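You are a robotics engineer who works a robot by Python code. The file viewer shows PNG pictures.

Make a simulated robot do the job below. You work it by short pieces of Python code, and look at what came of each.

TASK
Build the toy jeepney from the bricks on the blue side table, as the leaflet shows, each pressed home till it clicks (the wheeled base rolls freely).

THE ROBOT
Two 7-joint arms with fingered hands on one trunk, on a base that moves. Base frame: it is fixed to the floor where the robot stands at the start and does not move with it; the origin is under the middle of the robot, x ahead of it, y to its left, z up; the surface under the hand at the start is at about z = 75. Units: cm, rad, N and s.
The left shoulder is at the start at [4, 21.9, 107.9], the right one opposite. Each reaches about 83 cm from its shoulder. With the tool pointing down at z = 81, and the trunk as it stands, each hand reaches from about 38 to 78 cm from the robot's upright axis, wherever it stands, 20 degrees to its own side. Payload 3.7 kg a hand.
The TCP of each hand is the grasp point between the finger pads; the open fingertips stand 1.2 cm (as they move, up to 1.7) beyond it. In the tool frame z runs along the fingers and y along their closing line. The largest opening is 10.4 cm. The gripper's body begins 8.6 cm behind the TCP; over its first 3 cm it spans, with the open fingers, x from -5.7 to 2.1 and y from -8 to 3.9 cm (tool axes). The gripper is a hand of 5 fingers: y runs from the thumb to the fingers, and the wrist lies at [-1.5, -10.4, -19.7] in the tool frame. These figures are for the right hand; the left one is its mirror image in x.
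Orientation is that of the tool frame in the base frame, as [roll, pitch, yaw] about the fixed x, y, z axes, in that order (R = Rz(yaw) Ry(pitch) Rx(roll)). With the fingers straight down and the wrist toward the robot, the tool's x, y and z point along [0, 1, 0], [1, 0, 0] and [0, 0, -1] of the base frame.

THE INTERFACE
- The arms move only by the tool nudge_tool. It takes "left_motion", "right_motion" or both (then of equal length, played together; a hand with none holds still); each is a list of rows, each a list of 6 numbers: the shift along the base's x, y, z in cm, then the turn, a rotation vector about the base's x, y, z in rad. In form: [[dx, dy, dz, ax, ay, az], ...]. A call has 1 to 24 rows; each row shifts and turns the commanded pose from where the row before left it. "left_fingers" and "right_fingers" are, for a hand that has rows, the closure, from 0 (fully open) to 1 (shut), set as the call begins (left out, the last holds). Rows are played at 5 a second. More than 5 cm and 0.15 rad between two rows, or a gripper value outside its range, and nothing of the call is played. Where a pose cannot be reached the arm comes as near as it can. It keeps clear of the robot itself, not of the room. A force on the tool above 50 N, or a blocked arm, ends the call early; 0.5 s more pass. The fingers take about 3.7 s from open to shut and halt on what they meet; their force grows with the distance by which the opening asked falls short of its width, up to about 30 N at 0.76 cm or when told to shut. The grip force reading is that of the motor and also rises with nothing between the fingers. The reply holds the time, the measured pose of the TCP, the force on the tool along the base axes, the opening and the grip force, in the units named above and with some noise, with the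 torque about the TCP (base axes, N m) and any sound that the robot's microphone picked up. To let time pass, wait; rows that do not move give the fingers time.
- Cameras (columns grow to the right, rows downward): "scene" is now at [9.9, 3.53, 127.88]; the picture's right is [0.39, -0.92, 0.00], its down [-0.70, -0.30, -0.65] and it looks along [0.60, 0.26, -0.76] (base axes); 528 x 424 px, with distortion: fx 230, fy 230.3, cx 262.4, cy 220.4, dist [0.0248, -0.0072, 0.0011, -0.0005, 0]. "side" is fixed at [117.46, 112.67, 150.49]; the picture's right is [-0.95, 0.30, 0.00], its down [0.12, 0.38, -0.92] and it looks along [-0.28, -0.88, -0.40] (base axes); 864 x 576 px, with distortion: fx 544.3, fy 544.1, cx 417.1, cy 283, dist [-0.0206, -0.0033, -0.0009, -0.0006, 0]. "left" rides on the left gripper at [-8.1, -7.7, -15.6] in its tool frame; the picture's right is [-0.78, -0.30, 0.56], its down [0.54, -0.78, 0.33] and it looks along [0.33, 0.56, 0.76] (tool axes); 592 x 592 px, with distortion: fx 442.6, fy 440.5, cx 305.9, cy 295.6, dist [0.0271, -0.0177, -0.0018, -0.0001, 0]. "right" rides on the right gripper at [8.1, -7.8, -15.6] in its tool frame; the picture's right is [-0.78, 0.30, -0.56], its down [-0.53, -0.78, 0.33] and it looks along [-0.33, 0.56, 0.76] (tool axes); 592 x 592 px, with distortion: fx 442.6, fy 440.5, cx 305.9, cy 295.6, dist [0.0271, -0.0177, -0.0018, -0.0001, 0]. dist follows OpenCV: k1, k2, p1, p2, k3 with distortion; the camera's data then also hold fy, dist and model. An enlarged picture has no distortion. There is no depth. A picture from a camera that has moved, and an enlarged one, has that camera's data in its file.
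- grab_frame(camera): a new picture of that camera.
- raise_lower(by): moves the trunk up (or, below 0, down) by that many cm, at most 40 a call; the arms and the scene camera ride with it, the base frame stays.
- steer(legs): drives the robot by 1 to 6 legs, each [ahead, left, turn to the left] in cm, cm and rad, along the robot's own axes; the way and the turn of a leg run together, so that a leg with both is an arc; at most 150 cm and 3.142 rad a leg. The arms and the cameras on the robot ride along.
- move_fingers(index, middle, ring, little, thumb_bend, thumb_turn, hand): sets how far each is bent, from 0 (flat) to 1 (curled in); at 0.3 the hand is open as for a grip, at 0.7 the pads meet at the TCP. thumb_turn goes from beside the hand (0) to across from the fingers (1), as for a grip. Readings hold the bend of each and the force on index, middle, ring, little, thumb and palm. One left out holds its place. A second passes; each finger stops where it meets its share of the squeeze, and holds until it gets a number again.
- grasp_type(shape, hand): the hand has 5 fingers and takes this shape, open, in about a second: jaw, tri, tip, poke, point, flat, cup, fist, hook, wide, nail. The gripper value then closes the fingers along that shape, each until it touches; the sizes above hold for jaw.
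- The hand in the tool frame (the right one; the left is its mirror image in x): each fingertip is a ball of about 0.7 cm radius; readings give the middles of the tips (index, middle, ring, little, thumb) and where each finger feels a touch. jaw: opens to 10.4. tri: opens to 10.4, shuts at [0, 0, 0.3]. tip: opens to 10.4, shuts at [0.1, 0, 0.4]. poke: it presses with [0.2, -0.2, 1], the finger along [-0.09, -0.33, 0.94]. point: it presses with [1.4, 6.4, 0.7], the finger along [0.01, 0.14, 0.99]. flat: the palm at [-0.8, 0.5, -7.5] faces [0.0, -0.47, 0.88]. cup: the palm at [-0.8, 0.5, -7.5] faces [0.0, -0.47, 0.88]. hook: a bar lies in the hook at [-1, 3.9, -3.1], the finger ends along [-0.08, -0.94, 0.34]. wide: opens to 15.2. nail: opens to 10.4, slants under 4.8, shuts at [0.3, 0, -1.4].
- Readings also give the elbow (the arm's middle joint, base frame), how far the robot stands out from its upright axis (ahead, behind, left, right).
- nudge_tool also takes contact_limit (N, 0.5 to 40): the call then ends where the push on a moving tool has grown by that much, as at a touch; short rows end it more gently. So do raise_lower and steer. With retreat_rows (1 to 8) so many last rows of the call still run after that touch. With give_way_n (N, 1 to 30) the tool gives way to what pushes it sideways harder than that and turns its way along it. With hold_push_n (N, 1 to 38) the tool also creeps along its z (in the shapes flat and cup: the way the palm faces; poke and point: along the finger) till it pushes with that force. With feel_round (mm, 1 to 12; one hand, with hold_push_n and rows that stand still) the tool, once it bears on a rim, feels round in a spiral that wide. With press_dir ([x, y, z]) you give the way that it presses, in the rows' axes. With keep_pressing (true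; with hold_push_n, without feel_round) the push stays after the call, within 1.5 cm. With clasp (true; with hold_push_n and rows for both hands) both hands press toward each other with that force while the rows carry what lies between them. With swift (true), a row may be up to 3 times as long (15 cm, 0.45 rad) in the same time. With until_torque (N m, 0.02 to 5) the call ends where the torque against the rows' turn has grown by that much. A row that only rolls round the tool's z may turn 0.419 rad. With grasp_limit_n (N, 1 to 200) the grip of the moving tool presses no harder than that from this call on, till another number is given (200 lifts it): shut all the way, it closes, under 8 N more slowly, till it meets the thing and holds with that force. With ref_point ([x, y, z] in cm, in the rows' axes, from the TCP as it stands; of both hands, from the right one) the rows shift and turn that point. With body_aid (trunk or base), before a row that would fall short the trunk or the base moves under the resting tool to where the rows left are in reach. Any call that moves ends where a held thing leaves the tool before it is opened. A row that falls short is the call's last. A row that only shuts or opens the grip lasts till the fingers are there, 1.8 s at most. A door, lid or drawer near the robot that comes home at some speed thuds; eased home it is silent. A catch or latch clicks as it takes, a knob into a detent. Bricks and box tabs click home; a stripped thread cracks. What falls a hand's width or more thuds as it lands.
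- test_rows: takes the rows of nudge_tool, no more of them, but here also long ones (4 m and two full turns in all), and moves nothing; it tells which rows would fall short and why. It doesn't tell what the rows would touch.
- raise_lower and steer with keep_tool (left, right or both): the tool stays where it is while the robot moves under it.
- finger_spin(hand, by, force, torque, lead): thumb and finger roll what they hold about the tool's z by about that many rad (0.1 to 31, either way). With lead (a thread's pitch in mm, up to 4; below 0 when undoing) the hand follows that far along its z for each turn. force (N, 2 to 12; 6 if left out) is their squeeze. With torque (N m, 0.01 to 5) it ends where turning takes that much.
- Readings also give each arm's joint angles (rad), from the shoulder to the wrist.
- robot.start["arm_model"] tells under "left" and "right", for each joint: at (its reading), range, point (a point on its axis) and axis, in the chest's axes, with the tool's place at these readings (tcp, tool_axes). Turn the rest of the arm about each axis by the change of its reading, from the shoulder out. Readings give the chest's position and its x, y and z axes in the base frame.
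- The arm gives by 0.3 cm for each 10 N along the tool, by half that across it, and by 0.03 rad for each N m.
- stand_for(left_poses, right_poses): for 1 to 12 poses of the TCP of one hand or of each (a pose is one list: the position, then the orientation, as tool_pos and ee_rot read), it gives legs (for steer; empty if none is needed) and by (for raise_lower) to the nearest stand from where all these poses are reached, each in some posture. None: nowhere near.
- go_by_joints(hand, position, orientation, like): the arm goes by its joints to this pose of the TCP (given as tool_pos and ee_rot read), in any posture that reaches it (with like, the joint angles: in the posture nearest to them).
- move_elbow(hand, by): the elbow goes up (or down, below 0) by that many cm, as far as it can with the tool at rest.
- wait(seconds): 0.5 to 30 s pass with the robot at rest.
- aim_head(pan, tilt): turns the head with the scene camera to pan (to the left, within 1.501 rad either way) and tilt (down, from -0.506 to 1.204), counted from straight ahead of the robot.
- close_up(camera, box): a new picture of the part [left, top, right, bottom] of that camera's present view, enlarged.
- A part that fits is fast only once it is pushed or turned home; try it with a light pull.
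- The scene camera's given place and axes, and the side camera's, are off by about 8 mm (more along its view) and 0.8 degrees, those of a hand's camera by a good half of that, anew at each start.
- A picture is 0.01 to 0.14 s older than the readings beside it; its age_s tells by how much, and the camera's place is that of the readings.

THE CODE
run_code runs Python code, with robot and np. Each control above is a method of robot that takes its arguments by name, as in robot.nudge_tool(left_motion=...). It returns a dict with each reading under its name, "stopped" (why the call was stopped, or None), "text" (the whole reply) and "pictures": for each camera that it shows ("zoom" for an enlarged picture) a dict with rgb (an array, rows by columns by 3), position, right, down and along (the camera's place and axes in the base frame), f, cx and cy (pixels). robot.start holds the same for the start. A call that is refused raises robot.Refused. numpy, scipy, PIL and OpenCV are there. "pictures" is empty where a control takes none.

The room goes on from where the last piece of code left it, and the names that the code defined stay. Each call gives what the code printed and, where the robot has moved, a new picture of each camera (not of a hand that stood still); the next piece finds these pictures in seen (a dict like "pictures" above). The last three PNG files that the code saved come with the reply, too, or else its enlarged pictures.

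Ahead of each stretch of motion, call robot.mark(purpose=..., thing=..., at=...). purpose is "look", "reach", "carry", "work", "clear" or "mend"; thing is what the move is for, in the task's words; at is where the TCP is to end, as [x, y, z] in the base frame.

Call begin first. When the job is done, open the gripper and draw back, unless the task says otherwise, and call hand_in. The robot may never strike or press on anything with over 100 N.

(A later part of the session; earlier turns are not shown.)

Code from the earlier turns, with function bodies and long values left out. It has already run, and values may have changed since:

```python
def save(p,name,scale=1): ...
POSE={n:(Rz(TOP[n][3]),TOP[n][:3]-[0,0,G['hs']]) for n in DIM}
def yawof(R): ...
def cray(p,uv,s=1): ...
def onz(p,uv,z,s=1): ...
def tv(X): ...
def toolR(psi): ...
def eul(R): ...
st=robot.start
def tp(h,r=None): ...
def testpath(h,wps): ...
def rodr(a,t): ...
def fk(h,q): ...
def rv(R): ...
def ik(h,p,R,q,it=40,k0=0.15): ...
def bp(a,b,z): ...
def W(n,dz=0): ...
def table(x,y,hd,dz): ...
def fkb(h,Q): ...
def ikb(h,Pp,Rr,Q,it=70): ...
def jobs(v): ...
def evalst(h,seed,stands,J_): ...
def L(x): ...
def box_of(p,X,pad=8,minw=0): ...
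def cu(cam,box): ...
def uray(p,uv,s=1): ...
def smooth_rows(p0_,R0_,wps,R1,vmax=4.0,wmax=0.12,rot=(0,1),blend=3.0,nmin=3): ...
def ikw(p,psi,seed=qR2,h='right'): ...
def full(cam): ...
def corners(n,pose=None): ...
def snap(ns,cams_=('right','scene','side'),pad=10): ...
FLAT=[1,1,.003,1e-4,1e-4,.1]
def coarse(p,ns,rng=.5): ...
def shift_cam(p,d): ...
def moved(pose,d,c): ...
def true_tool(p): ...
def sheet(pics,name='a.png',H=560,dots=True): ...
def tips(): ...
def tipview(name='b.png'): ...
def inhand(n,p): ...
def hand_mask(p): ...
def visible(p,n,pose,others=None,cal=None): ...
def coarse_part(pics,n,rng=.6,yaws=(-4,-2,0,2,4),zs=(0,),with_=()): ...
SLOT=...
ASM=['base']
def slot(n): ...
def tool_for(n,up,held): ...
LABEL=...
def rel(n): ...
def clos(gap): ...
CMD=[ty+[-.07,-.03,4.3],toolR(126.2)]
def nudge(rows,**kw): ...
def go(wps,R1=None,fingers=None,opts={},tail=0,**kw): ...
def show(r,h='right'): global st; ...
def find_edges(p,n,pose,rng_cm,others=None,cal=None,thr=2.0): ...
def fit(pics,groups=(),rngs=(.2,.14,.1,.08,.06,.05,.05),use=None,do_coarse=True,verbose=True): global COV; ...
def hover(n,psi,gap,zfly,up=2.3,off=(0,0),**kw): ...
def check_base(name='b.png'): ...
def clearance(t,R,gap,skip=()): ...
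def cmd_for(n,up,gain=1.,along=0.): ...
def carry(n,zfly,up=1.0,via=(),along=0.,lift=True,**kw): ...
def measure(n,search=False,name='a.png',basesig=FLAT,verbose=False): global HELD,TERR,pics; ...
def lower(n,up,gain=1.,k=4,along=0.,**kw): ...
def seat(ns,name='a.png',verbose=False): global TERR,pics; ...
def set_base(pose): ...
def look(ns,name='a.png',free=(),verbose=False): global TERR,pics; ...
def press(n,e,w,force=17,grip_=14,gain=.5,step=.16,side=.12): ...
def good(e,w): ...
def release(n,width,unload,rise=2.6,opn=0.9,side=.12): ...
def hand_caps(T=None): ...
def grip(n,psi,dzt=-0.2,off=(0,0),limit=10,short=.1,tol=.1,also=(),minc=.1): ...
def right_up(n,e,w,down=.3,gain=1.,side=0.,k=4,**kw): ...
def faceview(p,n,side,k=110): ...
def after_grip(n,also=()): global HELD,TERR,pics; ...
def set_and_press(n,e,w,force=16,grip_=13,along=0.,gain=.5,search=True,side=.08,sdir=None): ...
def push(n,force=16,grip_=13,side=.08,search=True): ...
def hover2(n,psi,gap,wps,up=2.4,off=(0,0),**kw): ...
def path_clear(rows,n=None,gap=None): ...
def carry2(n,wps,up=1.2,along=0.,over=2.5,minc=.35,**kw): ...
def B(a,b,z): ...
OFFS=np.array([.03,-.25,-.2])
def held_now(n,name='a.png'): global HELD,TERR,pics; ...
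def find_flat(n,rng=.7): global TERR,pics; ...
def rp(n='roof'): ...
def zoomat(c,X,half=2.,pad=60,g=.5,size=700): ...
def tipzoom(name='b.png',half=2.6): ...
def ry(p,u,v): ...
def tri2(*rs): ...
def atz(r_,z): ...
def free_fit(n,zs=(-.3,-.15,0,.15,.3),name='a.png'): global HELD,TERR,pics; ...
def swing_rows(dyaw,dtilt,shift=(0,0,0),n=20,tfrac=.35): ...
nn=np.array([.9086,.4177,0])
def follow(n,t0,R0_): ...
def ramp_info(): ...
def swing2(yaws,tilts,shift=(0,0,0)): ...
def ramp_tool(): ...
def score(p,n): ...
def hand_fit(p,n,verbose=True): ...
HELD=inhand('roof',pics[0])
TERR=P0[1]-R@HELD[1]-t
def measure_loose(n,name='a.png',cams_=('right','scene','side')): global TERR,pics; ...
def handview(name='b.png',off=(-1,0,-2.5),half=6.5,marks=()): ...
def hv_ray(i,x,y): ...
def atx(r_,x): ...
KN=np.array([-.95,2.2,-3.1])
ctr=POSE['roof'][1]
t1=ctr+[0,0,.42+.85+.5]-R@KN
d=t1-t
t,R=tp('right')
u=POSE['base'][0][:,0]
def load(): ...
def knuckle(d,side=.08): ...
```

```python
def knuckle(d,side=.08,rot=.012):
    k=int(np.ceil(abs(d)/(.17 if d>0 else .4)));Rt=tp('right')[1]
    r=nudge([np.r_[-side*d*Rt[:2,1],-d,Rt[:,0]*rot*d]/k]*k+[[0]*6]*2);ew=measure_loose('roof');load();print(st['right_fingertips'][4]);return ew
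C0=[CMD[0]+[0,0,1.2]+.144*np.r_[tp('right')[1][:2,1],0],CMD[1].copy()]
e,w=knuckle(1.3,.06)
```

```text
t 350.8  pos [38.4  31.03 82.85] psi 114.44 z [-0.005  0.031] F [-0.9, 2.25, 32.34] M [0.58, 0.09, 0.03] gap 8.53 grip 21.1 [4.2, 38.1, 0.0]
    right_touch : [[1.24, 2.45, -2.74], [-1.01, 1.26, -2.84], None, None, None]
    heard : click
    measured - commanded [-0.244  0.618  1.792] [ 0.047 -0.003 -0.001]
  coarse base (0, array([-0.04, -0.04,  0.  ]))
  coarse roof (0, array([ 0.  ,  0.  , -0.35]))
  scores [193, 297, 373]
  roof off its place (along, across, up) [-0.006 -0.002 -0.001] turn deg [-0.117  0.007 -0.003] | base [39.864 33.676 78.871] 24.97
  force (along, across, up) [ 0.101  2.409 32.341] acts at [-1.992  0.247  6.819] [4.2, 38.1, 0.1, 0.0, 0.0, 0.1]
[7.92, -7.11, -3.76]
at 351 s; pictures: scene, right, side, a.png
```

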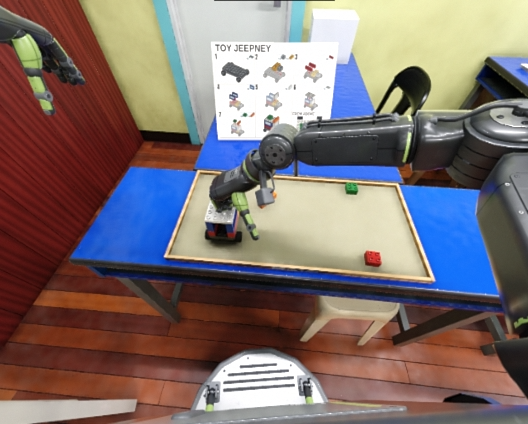

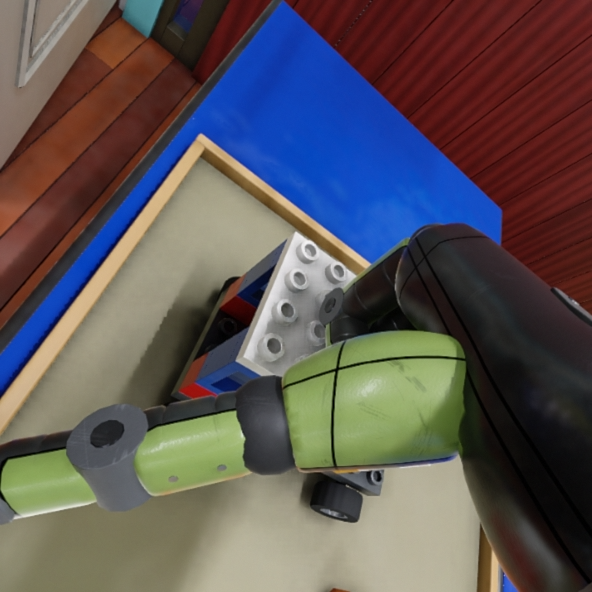

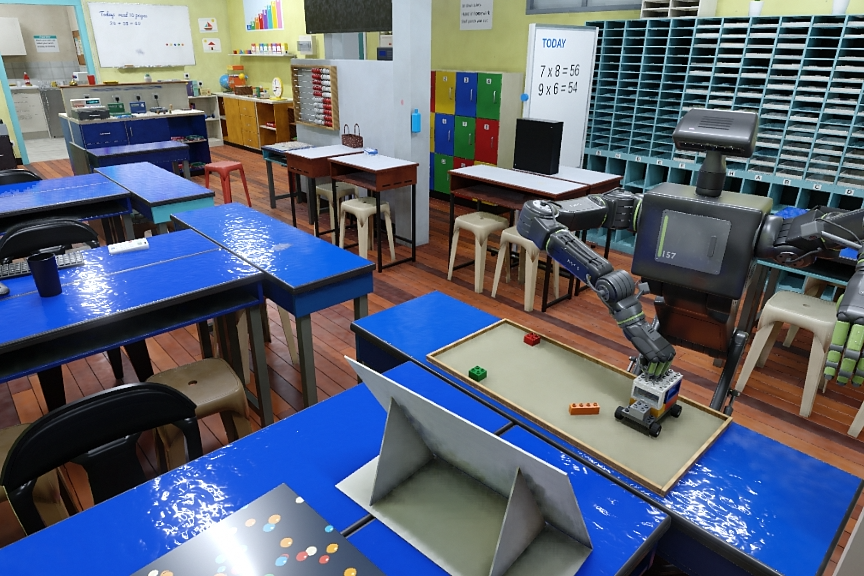

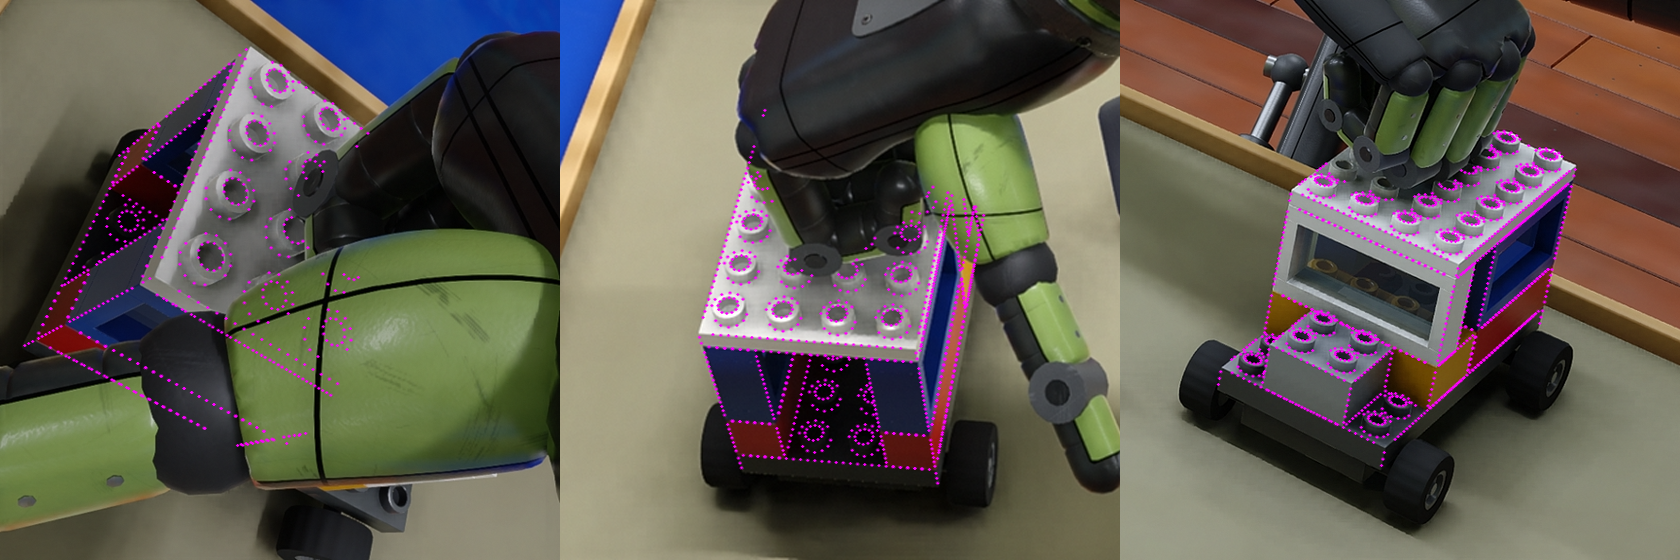

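```python
POSE['roof']=slot('roof');ASM.append('roof')
robot.mark(purpose='clear',thing=LABEL['roof'],at=L(C0[0]+[1.5,-1,5]))
d=C0[0]-[0,0,.3]-CMD[0];w=rv(C0[1]@CMD[1].T)
r=nudge([np.r_[d,w]/6]*6+[[0,0,.6,0,0,0],[0,0,1.,0,0,0],[.3,-.2,1.4,0,0,0],[.6,-.4,1.3,0,0,0],[.6,-.4,.8,0,0,0]])
robot.mark(purpose='reach',thing=LABEL['green'],at=L(POSE['green'][1]))
r=robot.grasp_type(shape='tri',hand='right');show(r);tips()
e,w=measure_loose('roof',cams_=('scene','side'));POSE['roof']=slot('roof')
print(OFFS,POSE['green'][1],yawof(POSE['green'][0]))
```

```text
t 353.5  pos [39.95 29.64 88.3 ] psi 114.61 z [-0.009 -0.   ] F [-0.1, 0.8, -0.3] M [-0.02, -0.01, -0.01] gap 8.83 grip 0.0 [0.0, 0.1, 0.0]
    measured - commanded [-0.101  0.027 -0.058] [ 0.002 -0.006  0.002]
t 354.4  pos [39.95 29.63 88.27] psi 114.50 z [-0.01  -0.003] F [0.4, -0.1, 0.9] M [0.01, -0.02, 0.01] gap 9.43 grip 0.0 [0.1, 0.0, 0.0]
   tips [[0.78, 5.2, 0.52], [-0.88, 5.52, 0.39], [0.63, -6.05, 0.1]] [0.34, 0.33, 0.96, 0.97, 0.35, 0.95]
  coarse base (0, array([-0.04, -0.04,  0.  ]))
  coarse roof (0, array([0., 0., 0.]))
  scores [528, 514]
  roof off its place (along, across, up) [-0.002 -0.003  0.005] turn deg [-0.162 -0.025 -0.011] | base [39.831 33.649 78.87 ] 24.98
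[ 0.03 -0.25 -0.2 ] [69.479  7.857 77.582] 26.37241147492819
at 357 s; pictures: scene, right, side, a.png
```

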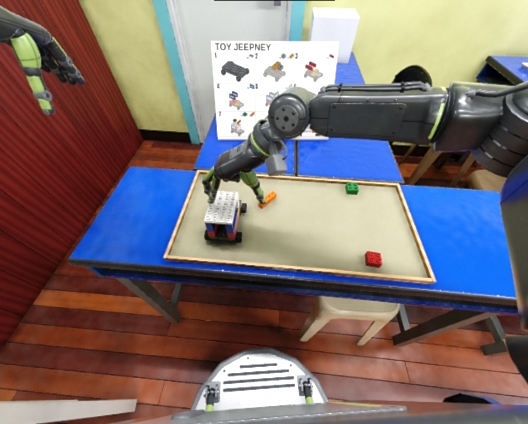

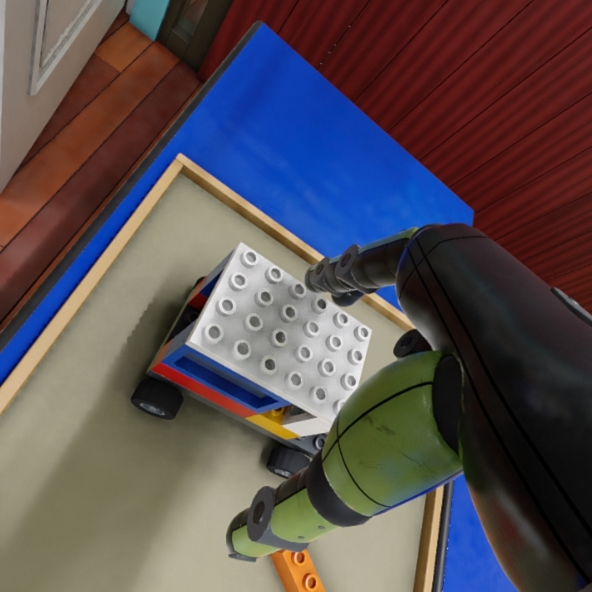

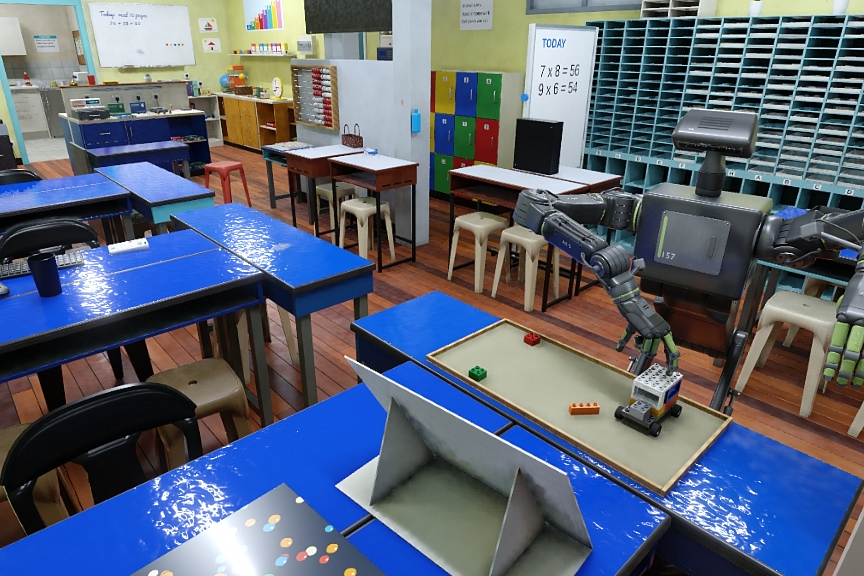

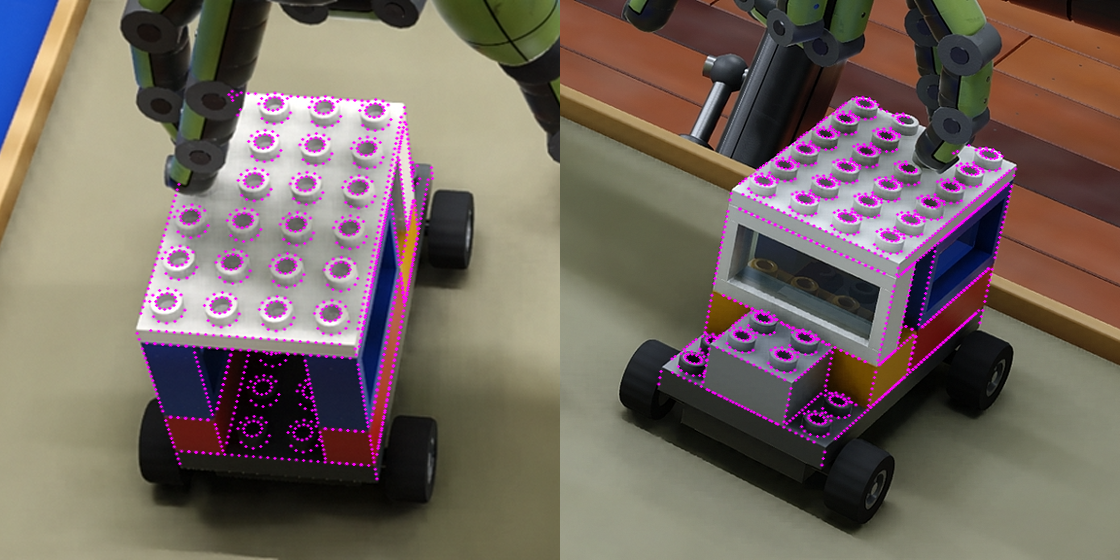

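```python
ps=snap(['green'],('scene','side'));fit(ps,[(['green'],FLAT)],verbose=False);print(POSE['green'][1],yawof(POSE['green'][0]),69.3-POSE['green'][1]@nn)
OFFS=np.array([-.2,0.,-.2])
r=hover2('green',116.4,4.4,[np.array([52,21,88.]),np.array([68.2,8.9,83.5])],up=2.4,vmax=3.6)
tips();find_flat('green',.3)
```

```text
[69.472  7.87  77.582] 26.354035221080892 2.8904187949900972
t 365.2  pos [69.58  7.76 79.94] psi 116.50 z [0.002 0.005] F [0.6, 0.3, -0.1] M [0.0, -0.01, -0.03] gap 4.44 grip 0.1 [0.1, 0.0, 0.0]
    measured - commanded [-0.092 -0.11  -0.242] [ 0.005 -0.002  0.002]
   tips [[0.95, 2.92, 0.42], [-0.86, 3.03, 0.38], [-0.01, -2.95, 0.28]] [0.53, 0.53, 0.95, 0.96, 0.53, 1.0]
  coarse green (0, array([0.06, 0.  , 0.  ]))
  green [69.48   7.882 77.582] 26.47108518893723 tool err [ 0.004 -0.049  0.028]
at 365 s; pictures: scene, right, side, a.png
```

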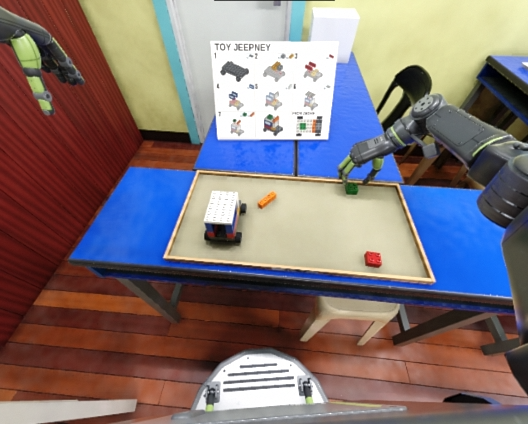

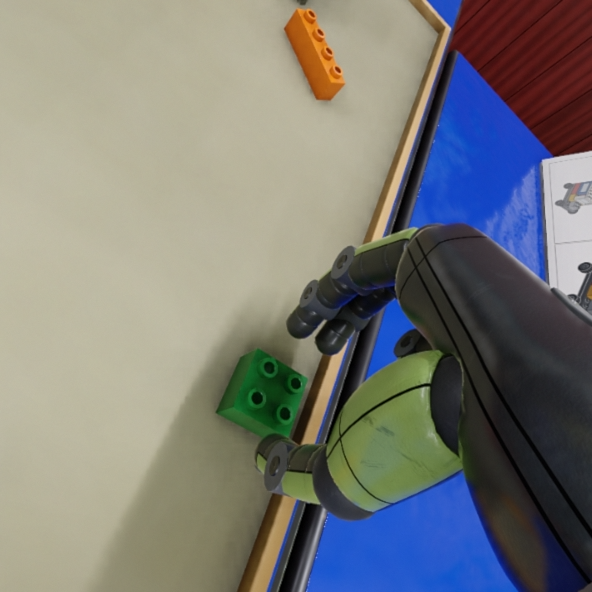

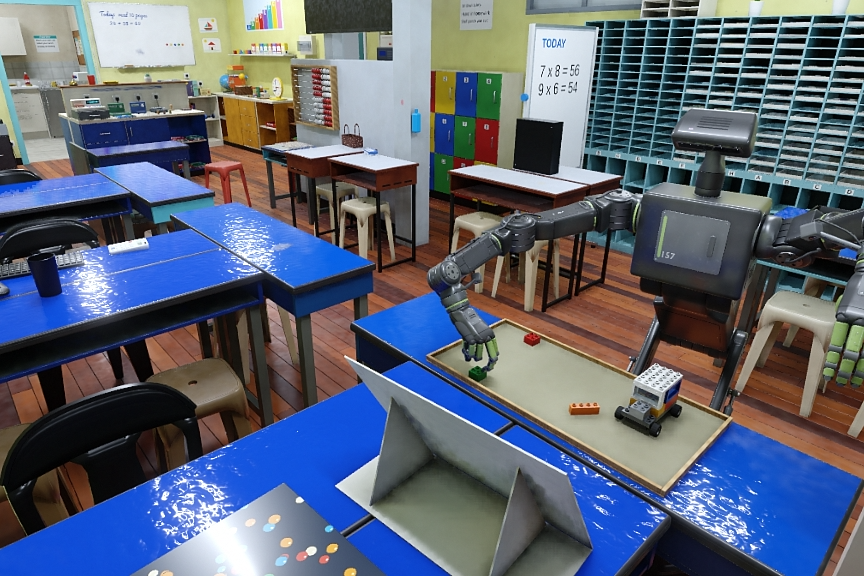

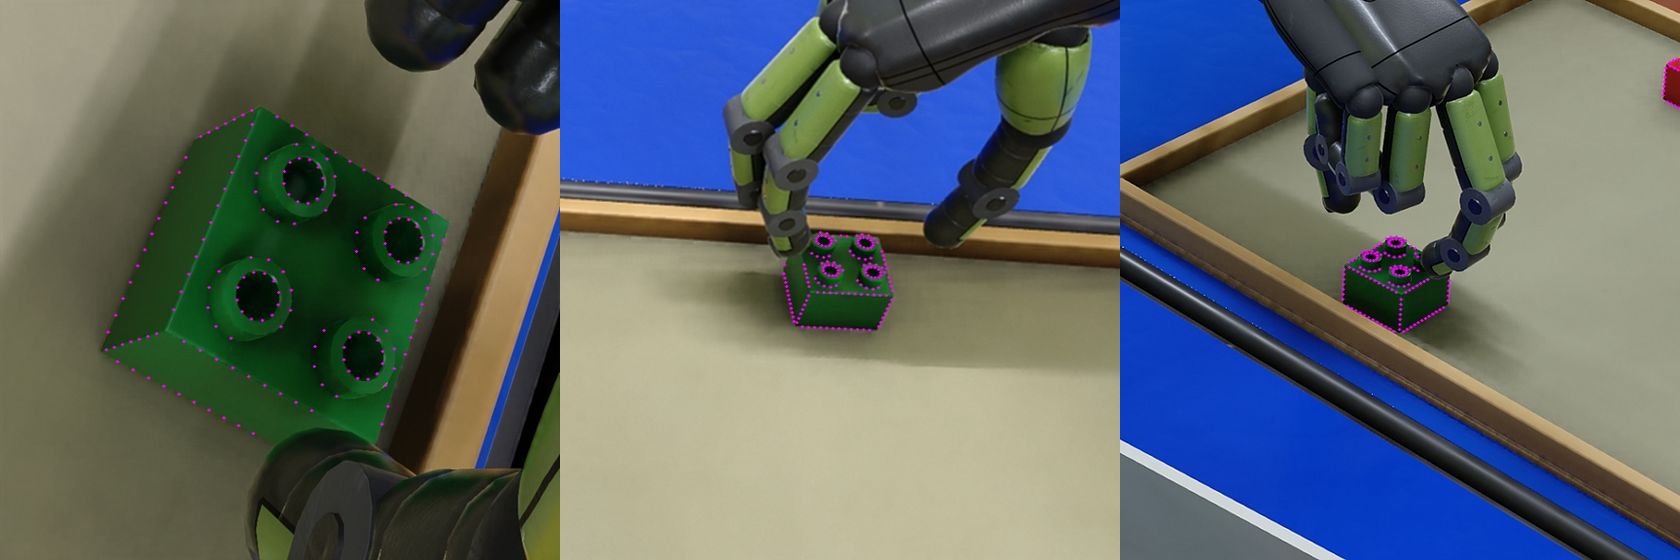

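```python
r=grip('green',116.4,dzt=-.15,off=(-.08,0),limit=8,short=.05,tol=.08);tipzoom()
```

```text
clearance {'green': (0.6, 10)}
t 366.9  pos [69.46  8.03 77.62] psi 116.56 z [0.002 0.005] F [0.9, 0.4, -0.2] M [-0.01, 0.01, 0.04] gap 4.44 grip 0.0 [0.1, 0.0, 0.0]
    measured - commanded [-0.18  -0.047 -0.076] [ 0.005 -0.002  0.003]
  tool err [-0.081 -0.032 -0.088] [-0.001  0.     0.001] true - commanded [-0.261 -0.079 -0.163]
  left to go [ 0.173 -0.08  -0.1  ]
t 367.3  pos [69.8   8.07 77.51] psi 116.50 z [0.002 0.006] F [0.1, -0.3, 0.5] M [-0.02, -0.03, -0.01] gap 4.44 grip 0.0 [0.0, 0.1, 0.0]
    measured - commanded [-0.013  0.074 -0.085] [ 0.006 -0.002  0.002]
t 369.0  pos [69.79  8.07 77.52] psi 116.50 z [0.002 0.005] F [0.09, 0.1, 0.31] M [0.02, -0.03, -0.03] gap 2.82 grip 7.5 [4.1, 3.1, 7.3]
    right_touch : [[0.91, 1.54, 0.41], [-0.87, 1.5, 0.27], None, None, [-0.03, -1.8, 0.36]]
    measured - commanded [-0.023  0.074 -0.075] [ 0.005 -0.002  0.002]
   tips [[0.88, 2.02, 0.41], [-0.87, 2.13, 0.32], [-0.03, -2.19, 0.29]] [0.6, 0.6, 0.98, 1.0, 0.59, 1.0]
  coarse green (4, array([ 0.09, -0.09,  0.  ]))
  in tool: top middle [ 0.376 -0.176 -0.059] up [ 0.008  0.005 -1.   ] x [-0.999  0.04  -0.008] | tool err [-0.046  0.022  0.013]
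at 369 s; pictures: scene, right, side, a.png, c.png, b.png
```

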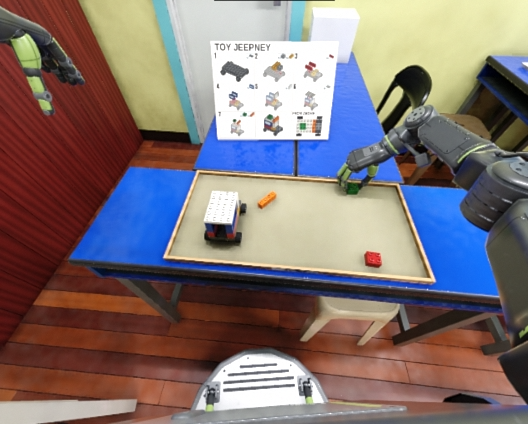

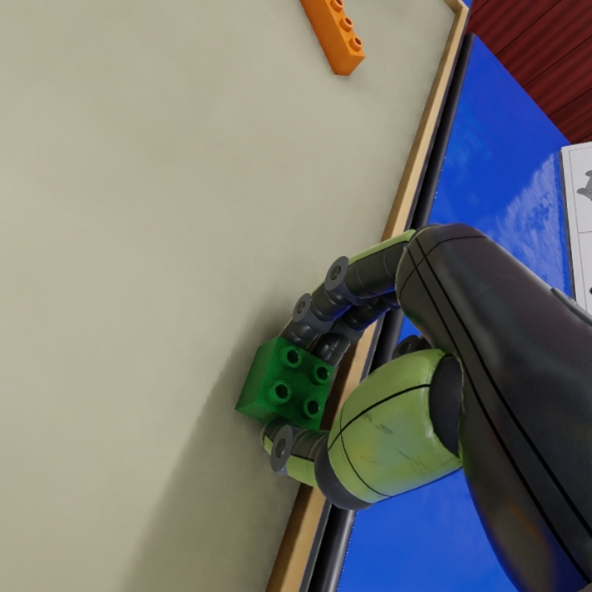

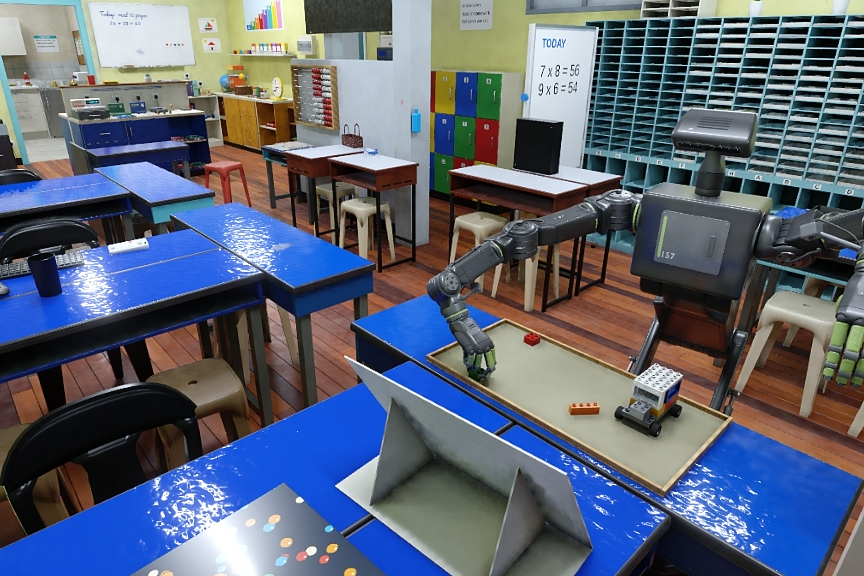

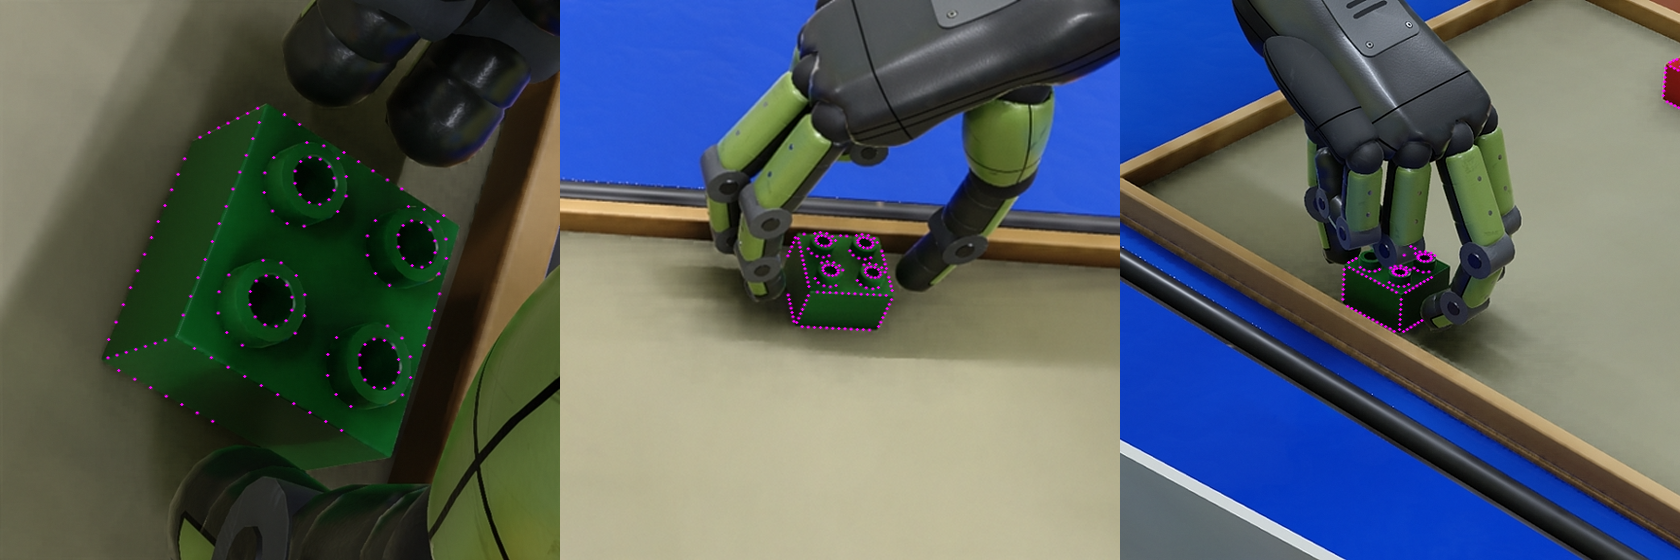

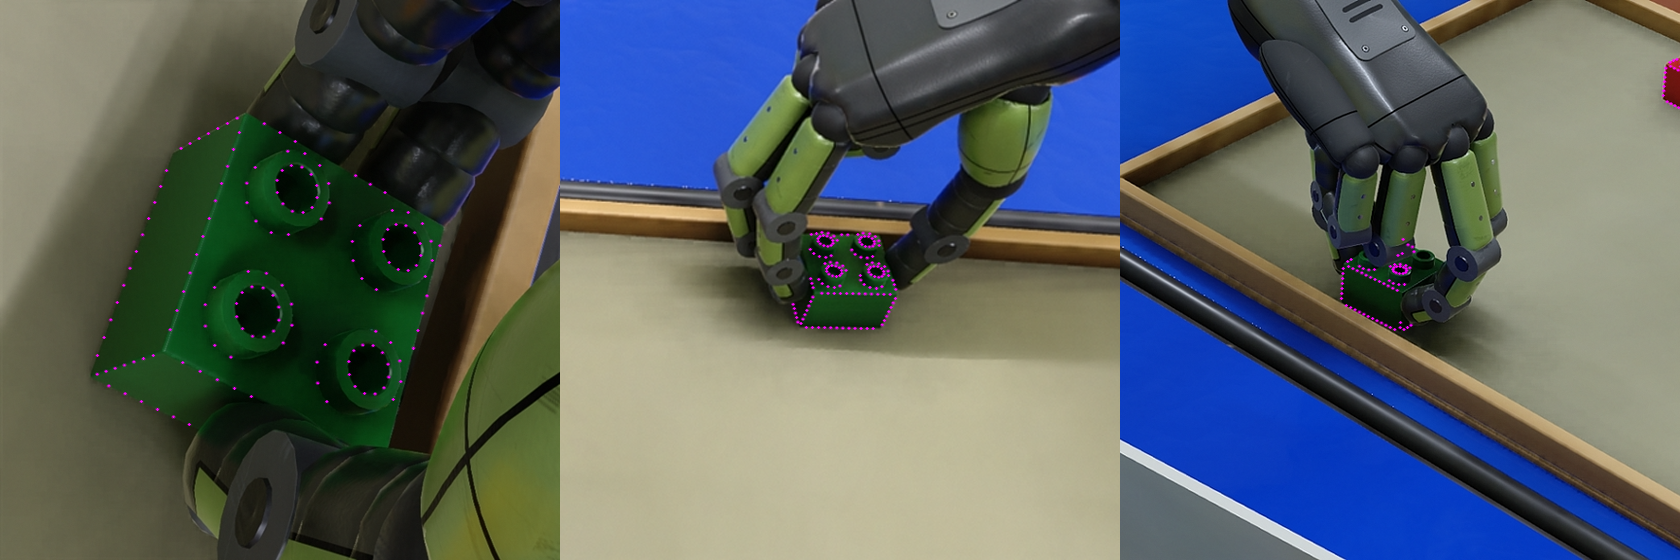

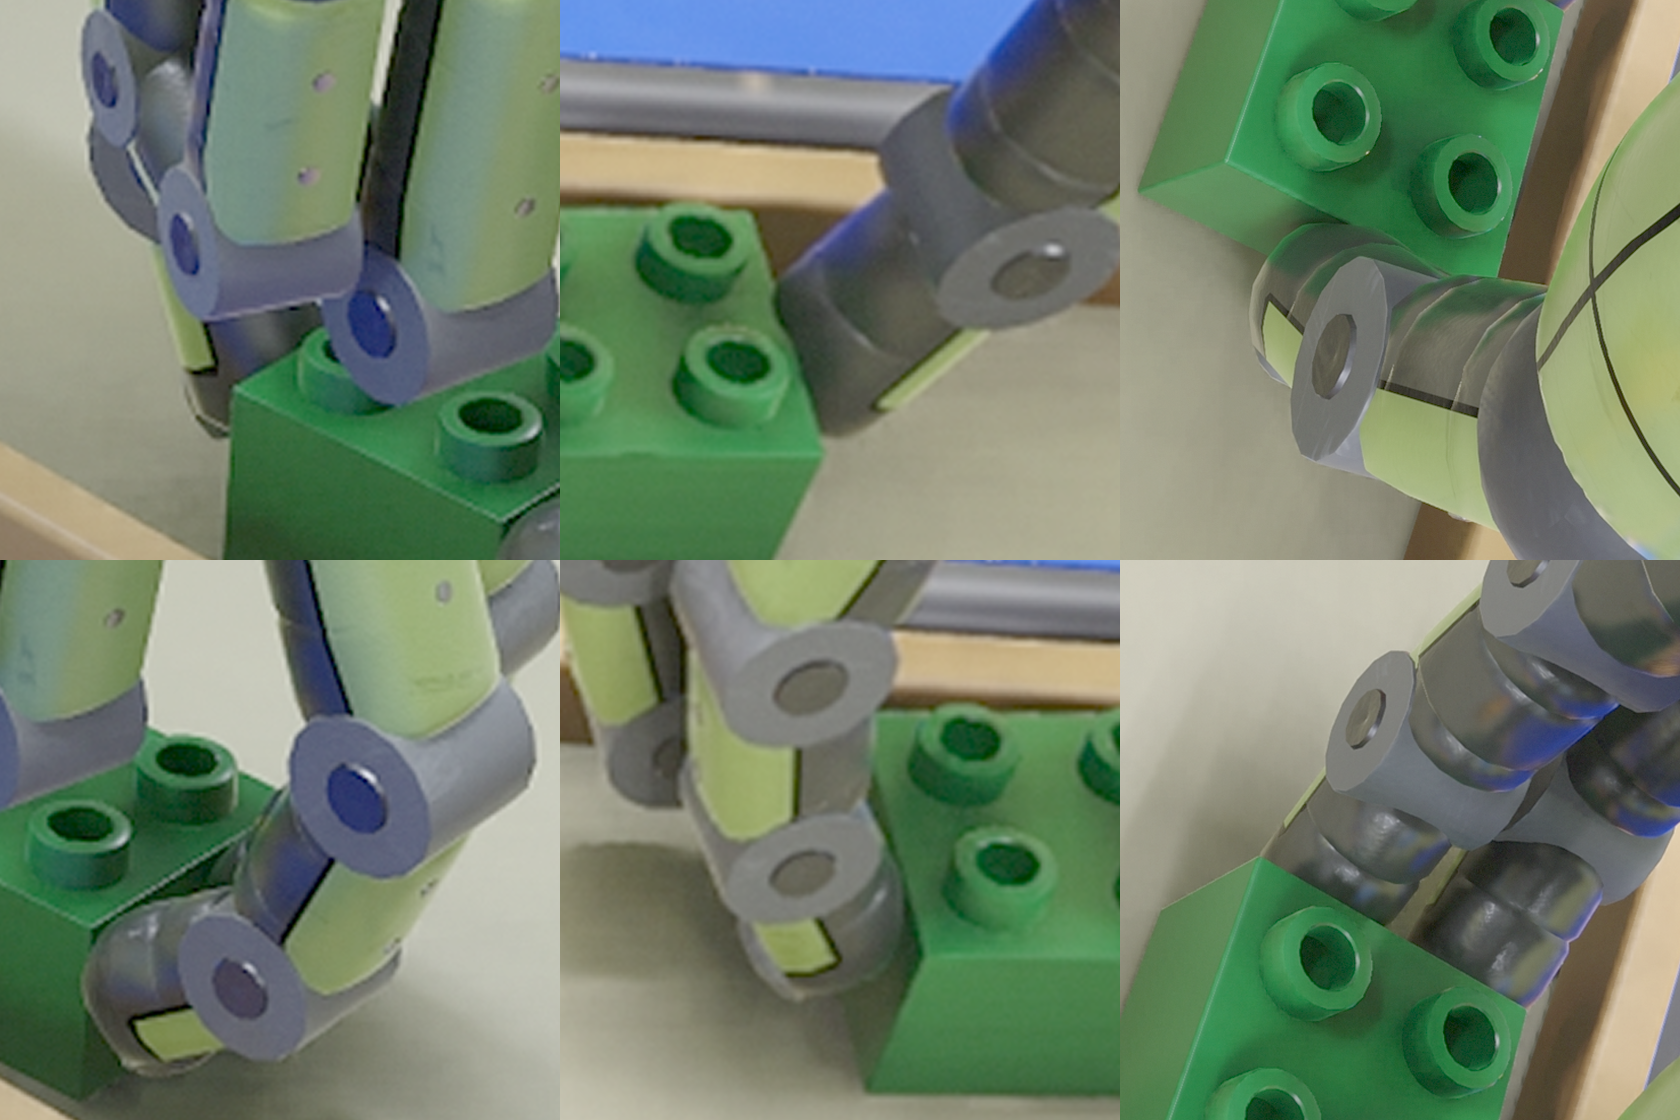

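```python
print(SLOT['green'],yawof(tool_for('green',0,HELD)[1])-90)
r=carry2('green',[CMD[0]+[-.6,.4,4.5],np.array([50,24.2,90.3])],up=1.1,over=2.2,vmax=3.4)
tips();e,w=measure('green',True)
```

```text
(-3.2, 0, 8.32, 0) -247.32312201537775
17 rows; way {'roof': (0.68, 16), 'blueL': (1.32, 16), 'blueR': (1.32, 16), 'hand-roof': (1.38, 16)} place {'blueL': (0.94, 10), 'blueR': (0.92, 3), 'roof': (0.28, 3)}
t 373.4  pos [37.15 32.42 88.22] psi 112.72 z [-0.01   0.002] F [0.4, -0.2, -0.1] M [0.01, 0.04, -0.02] gap 2.81 grip 8.1 [4.2, 2.9, 7.2]
    right_touch : [[0.86, 1.5, 0.4], [-0.87, 1.57, 0.31], None, None, [-0.02, -1.7, 0.3]]
    measured - commanded [-0.135 -0.095 -0.074] [ 0.007 -0.002  0.003]
   tips [[0.88, 2.02, 0.41], [-0.94, 2.14, 0.45], [-0.11, -2.22, 0.3]] [0.6, 0.6, 1.0, 1.0, 0.59, 1.0]
  coarse base (0, array([ 0.02, -0.04,  0.  ]))
  coarse green (0, array([0.18, 0.24, 0.15]))
  in tool: top middle [ 0.15  -0.037 -0.231] up [-0.008  0.017 -1.   ] x [-0.999  0.047  0.009] | tool err [-0.159 -0.106 -0.067]
  green off its place (along, across, up) [-0.134 -0.061  1.192] turn deg [-0.527  1.066  0.534] | base [39.833 33.646 78.87 ] 24.98
at 373 s; pictures: scene, right, side, a.png
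```

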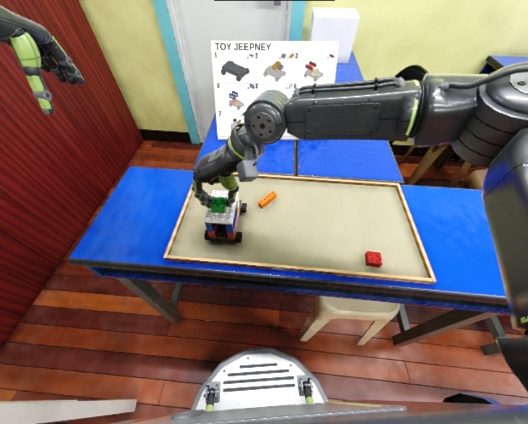

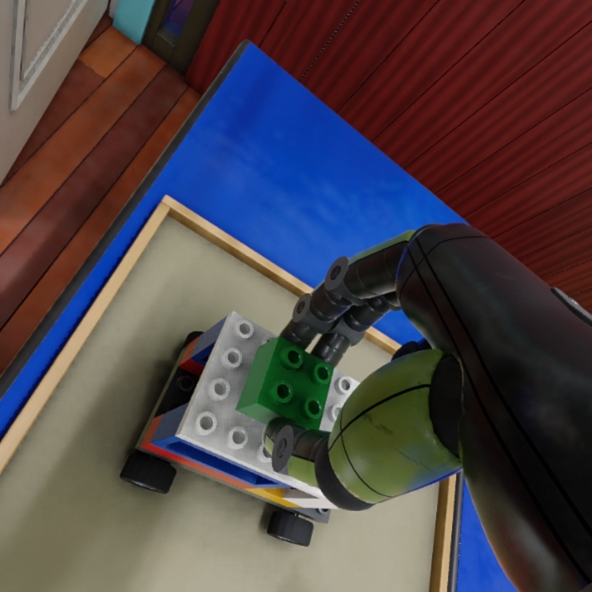

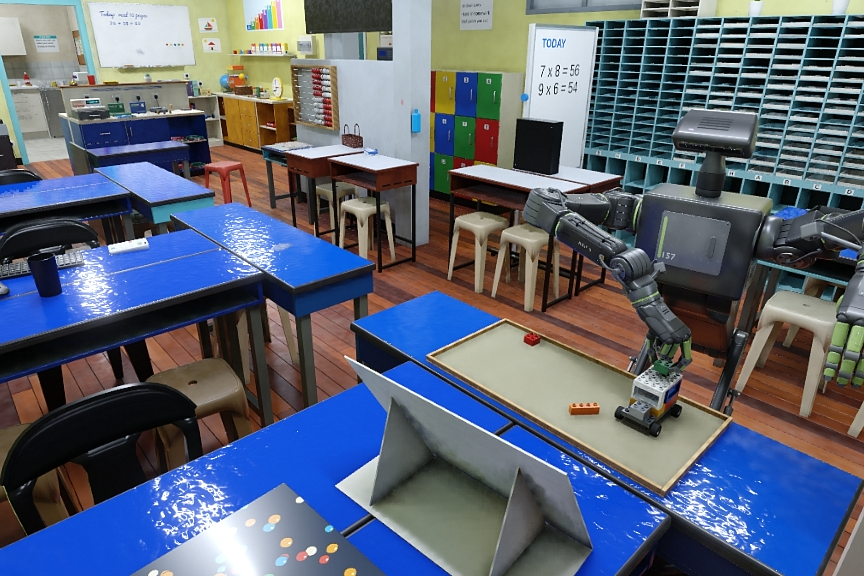

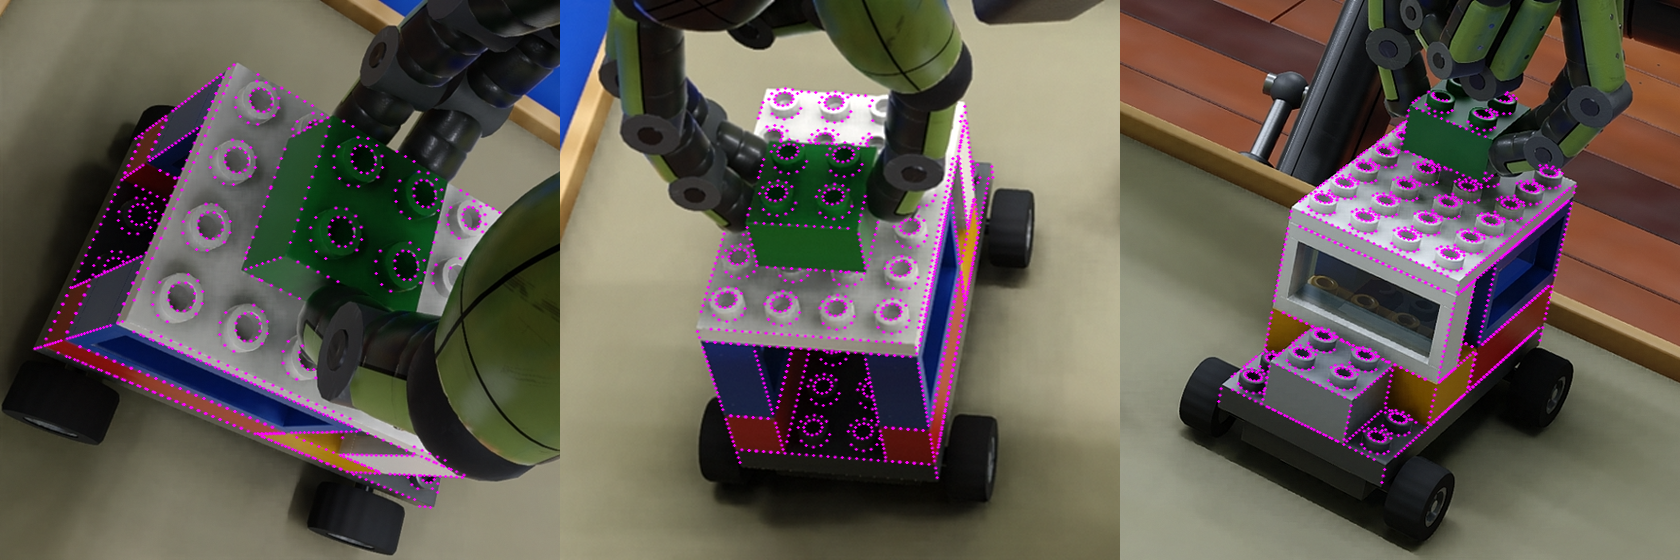

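```python
r=lower('green',.56,gain=.8);e,w=measure('green',True)
p=cu('scene',[205,100,295,150]);save(p,'b.png',2)
```

```text
t 374.5  pos [37.2  32.62 87.38] psi 112.21 z [-0.001  0.013] F [-0.7, -0.5, -0.8] M [0.03, 0.02, 0.0] gap 2.74 grip 8.2 [4.7, 2.5, 7.3]
    right_touch : [[0.95, 1.39, 0.44], [-0.95, 1.54, 0.36], None, None, [0.04, -1.68, 0.31]]
    measured - commanded [-0.163  0.017 -0.284] [ 0.006 -0.002  0.002]
  coarse base (0, array([ 0.02, -0.04,  0.  ]))
  coarse green (0, array([ 0.  , -0.24,  0.  ]))
  in tool: top middle [ 0.248 -0.269 -0.251] up [-0.008  0.011 -1.   ] x [-0.999  0.043  0.009] | tool err [-0.132  0.031  0.03 ]
  green off its place (along, across, up) [-0.006  0.012  0.463] turn deg [ 0.308  0.296 -0.233] | base [39.831 33.645 78.87 ] 24.98
at 375 s; pictures: scene, right, side, a.png, b.png
```

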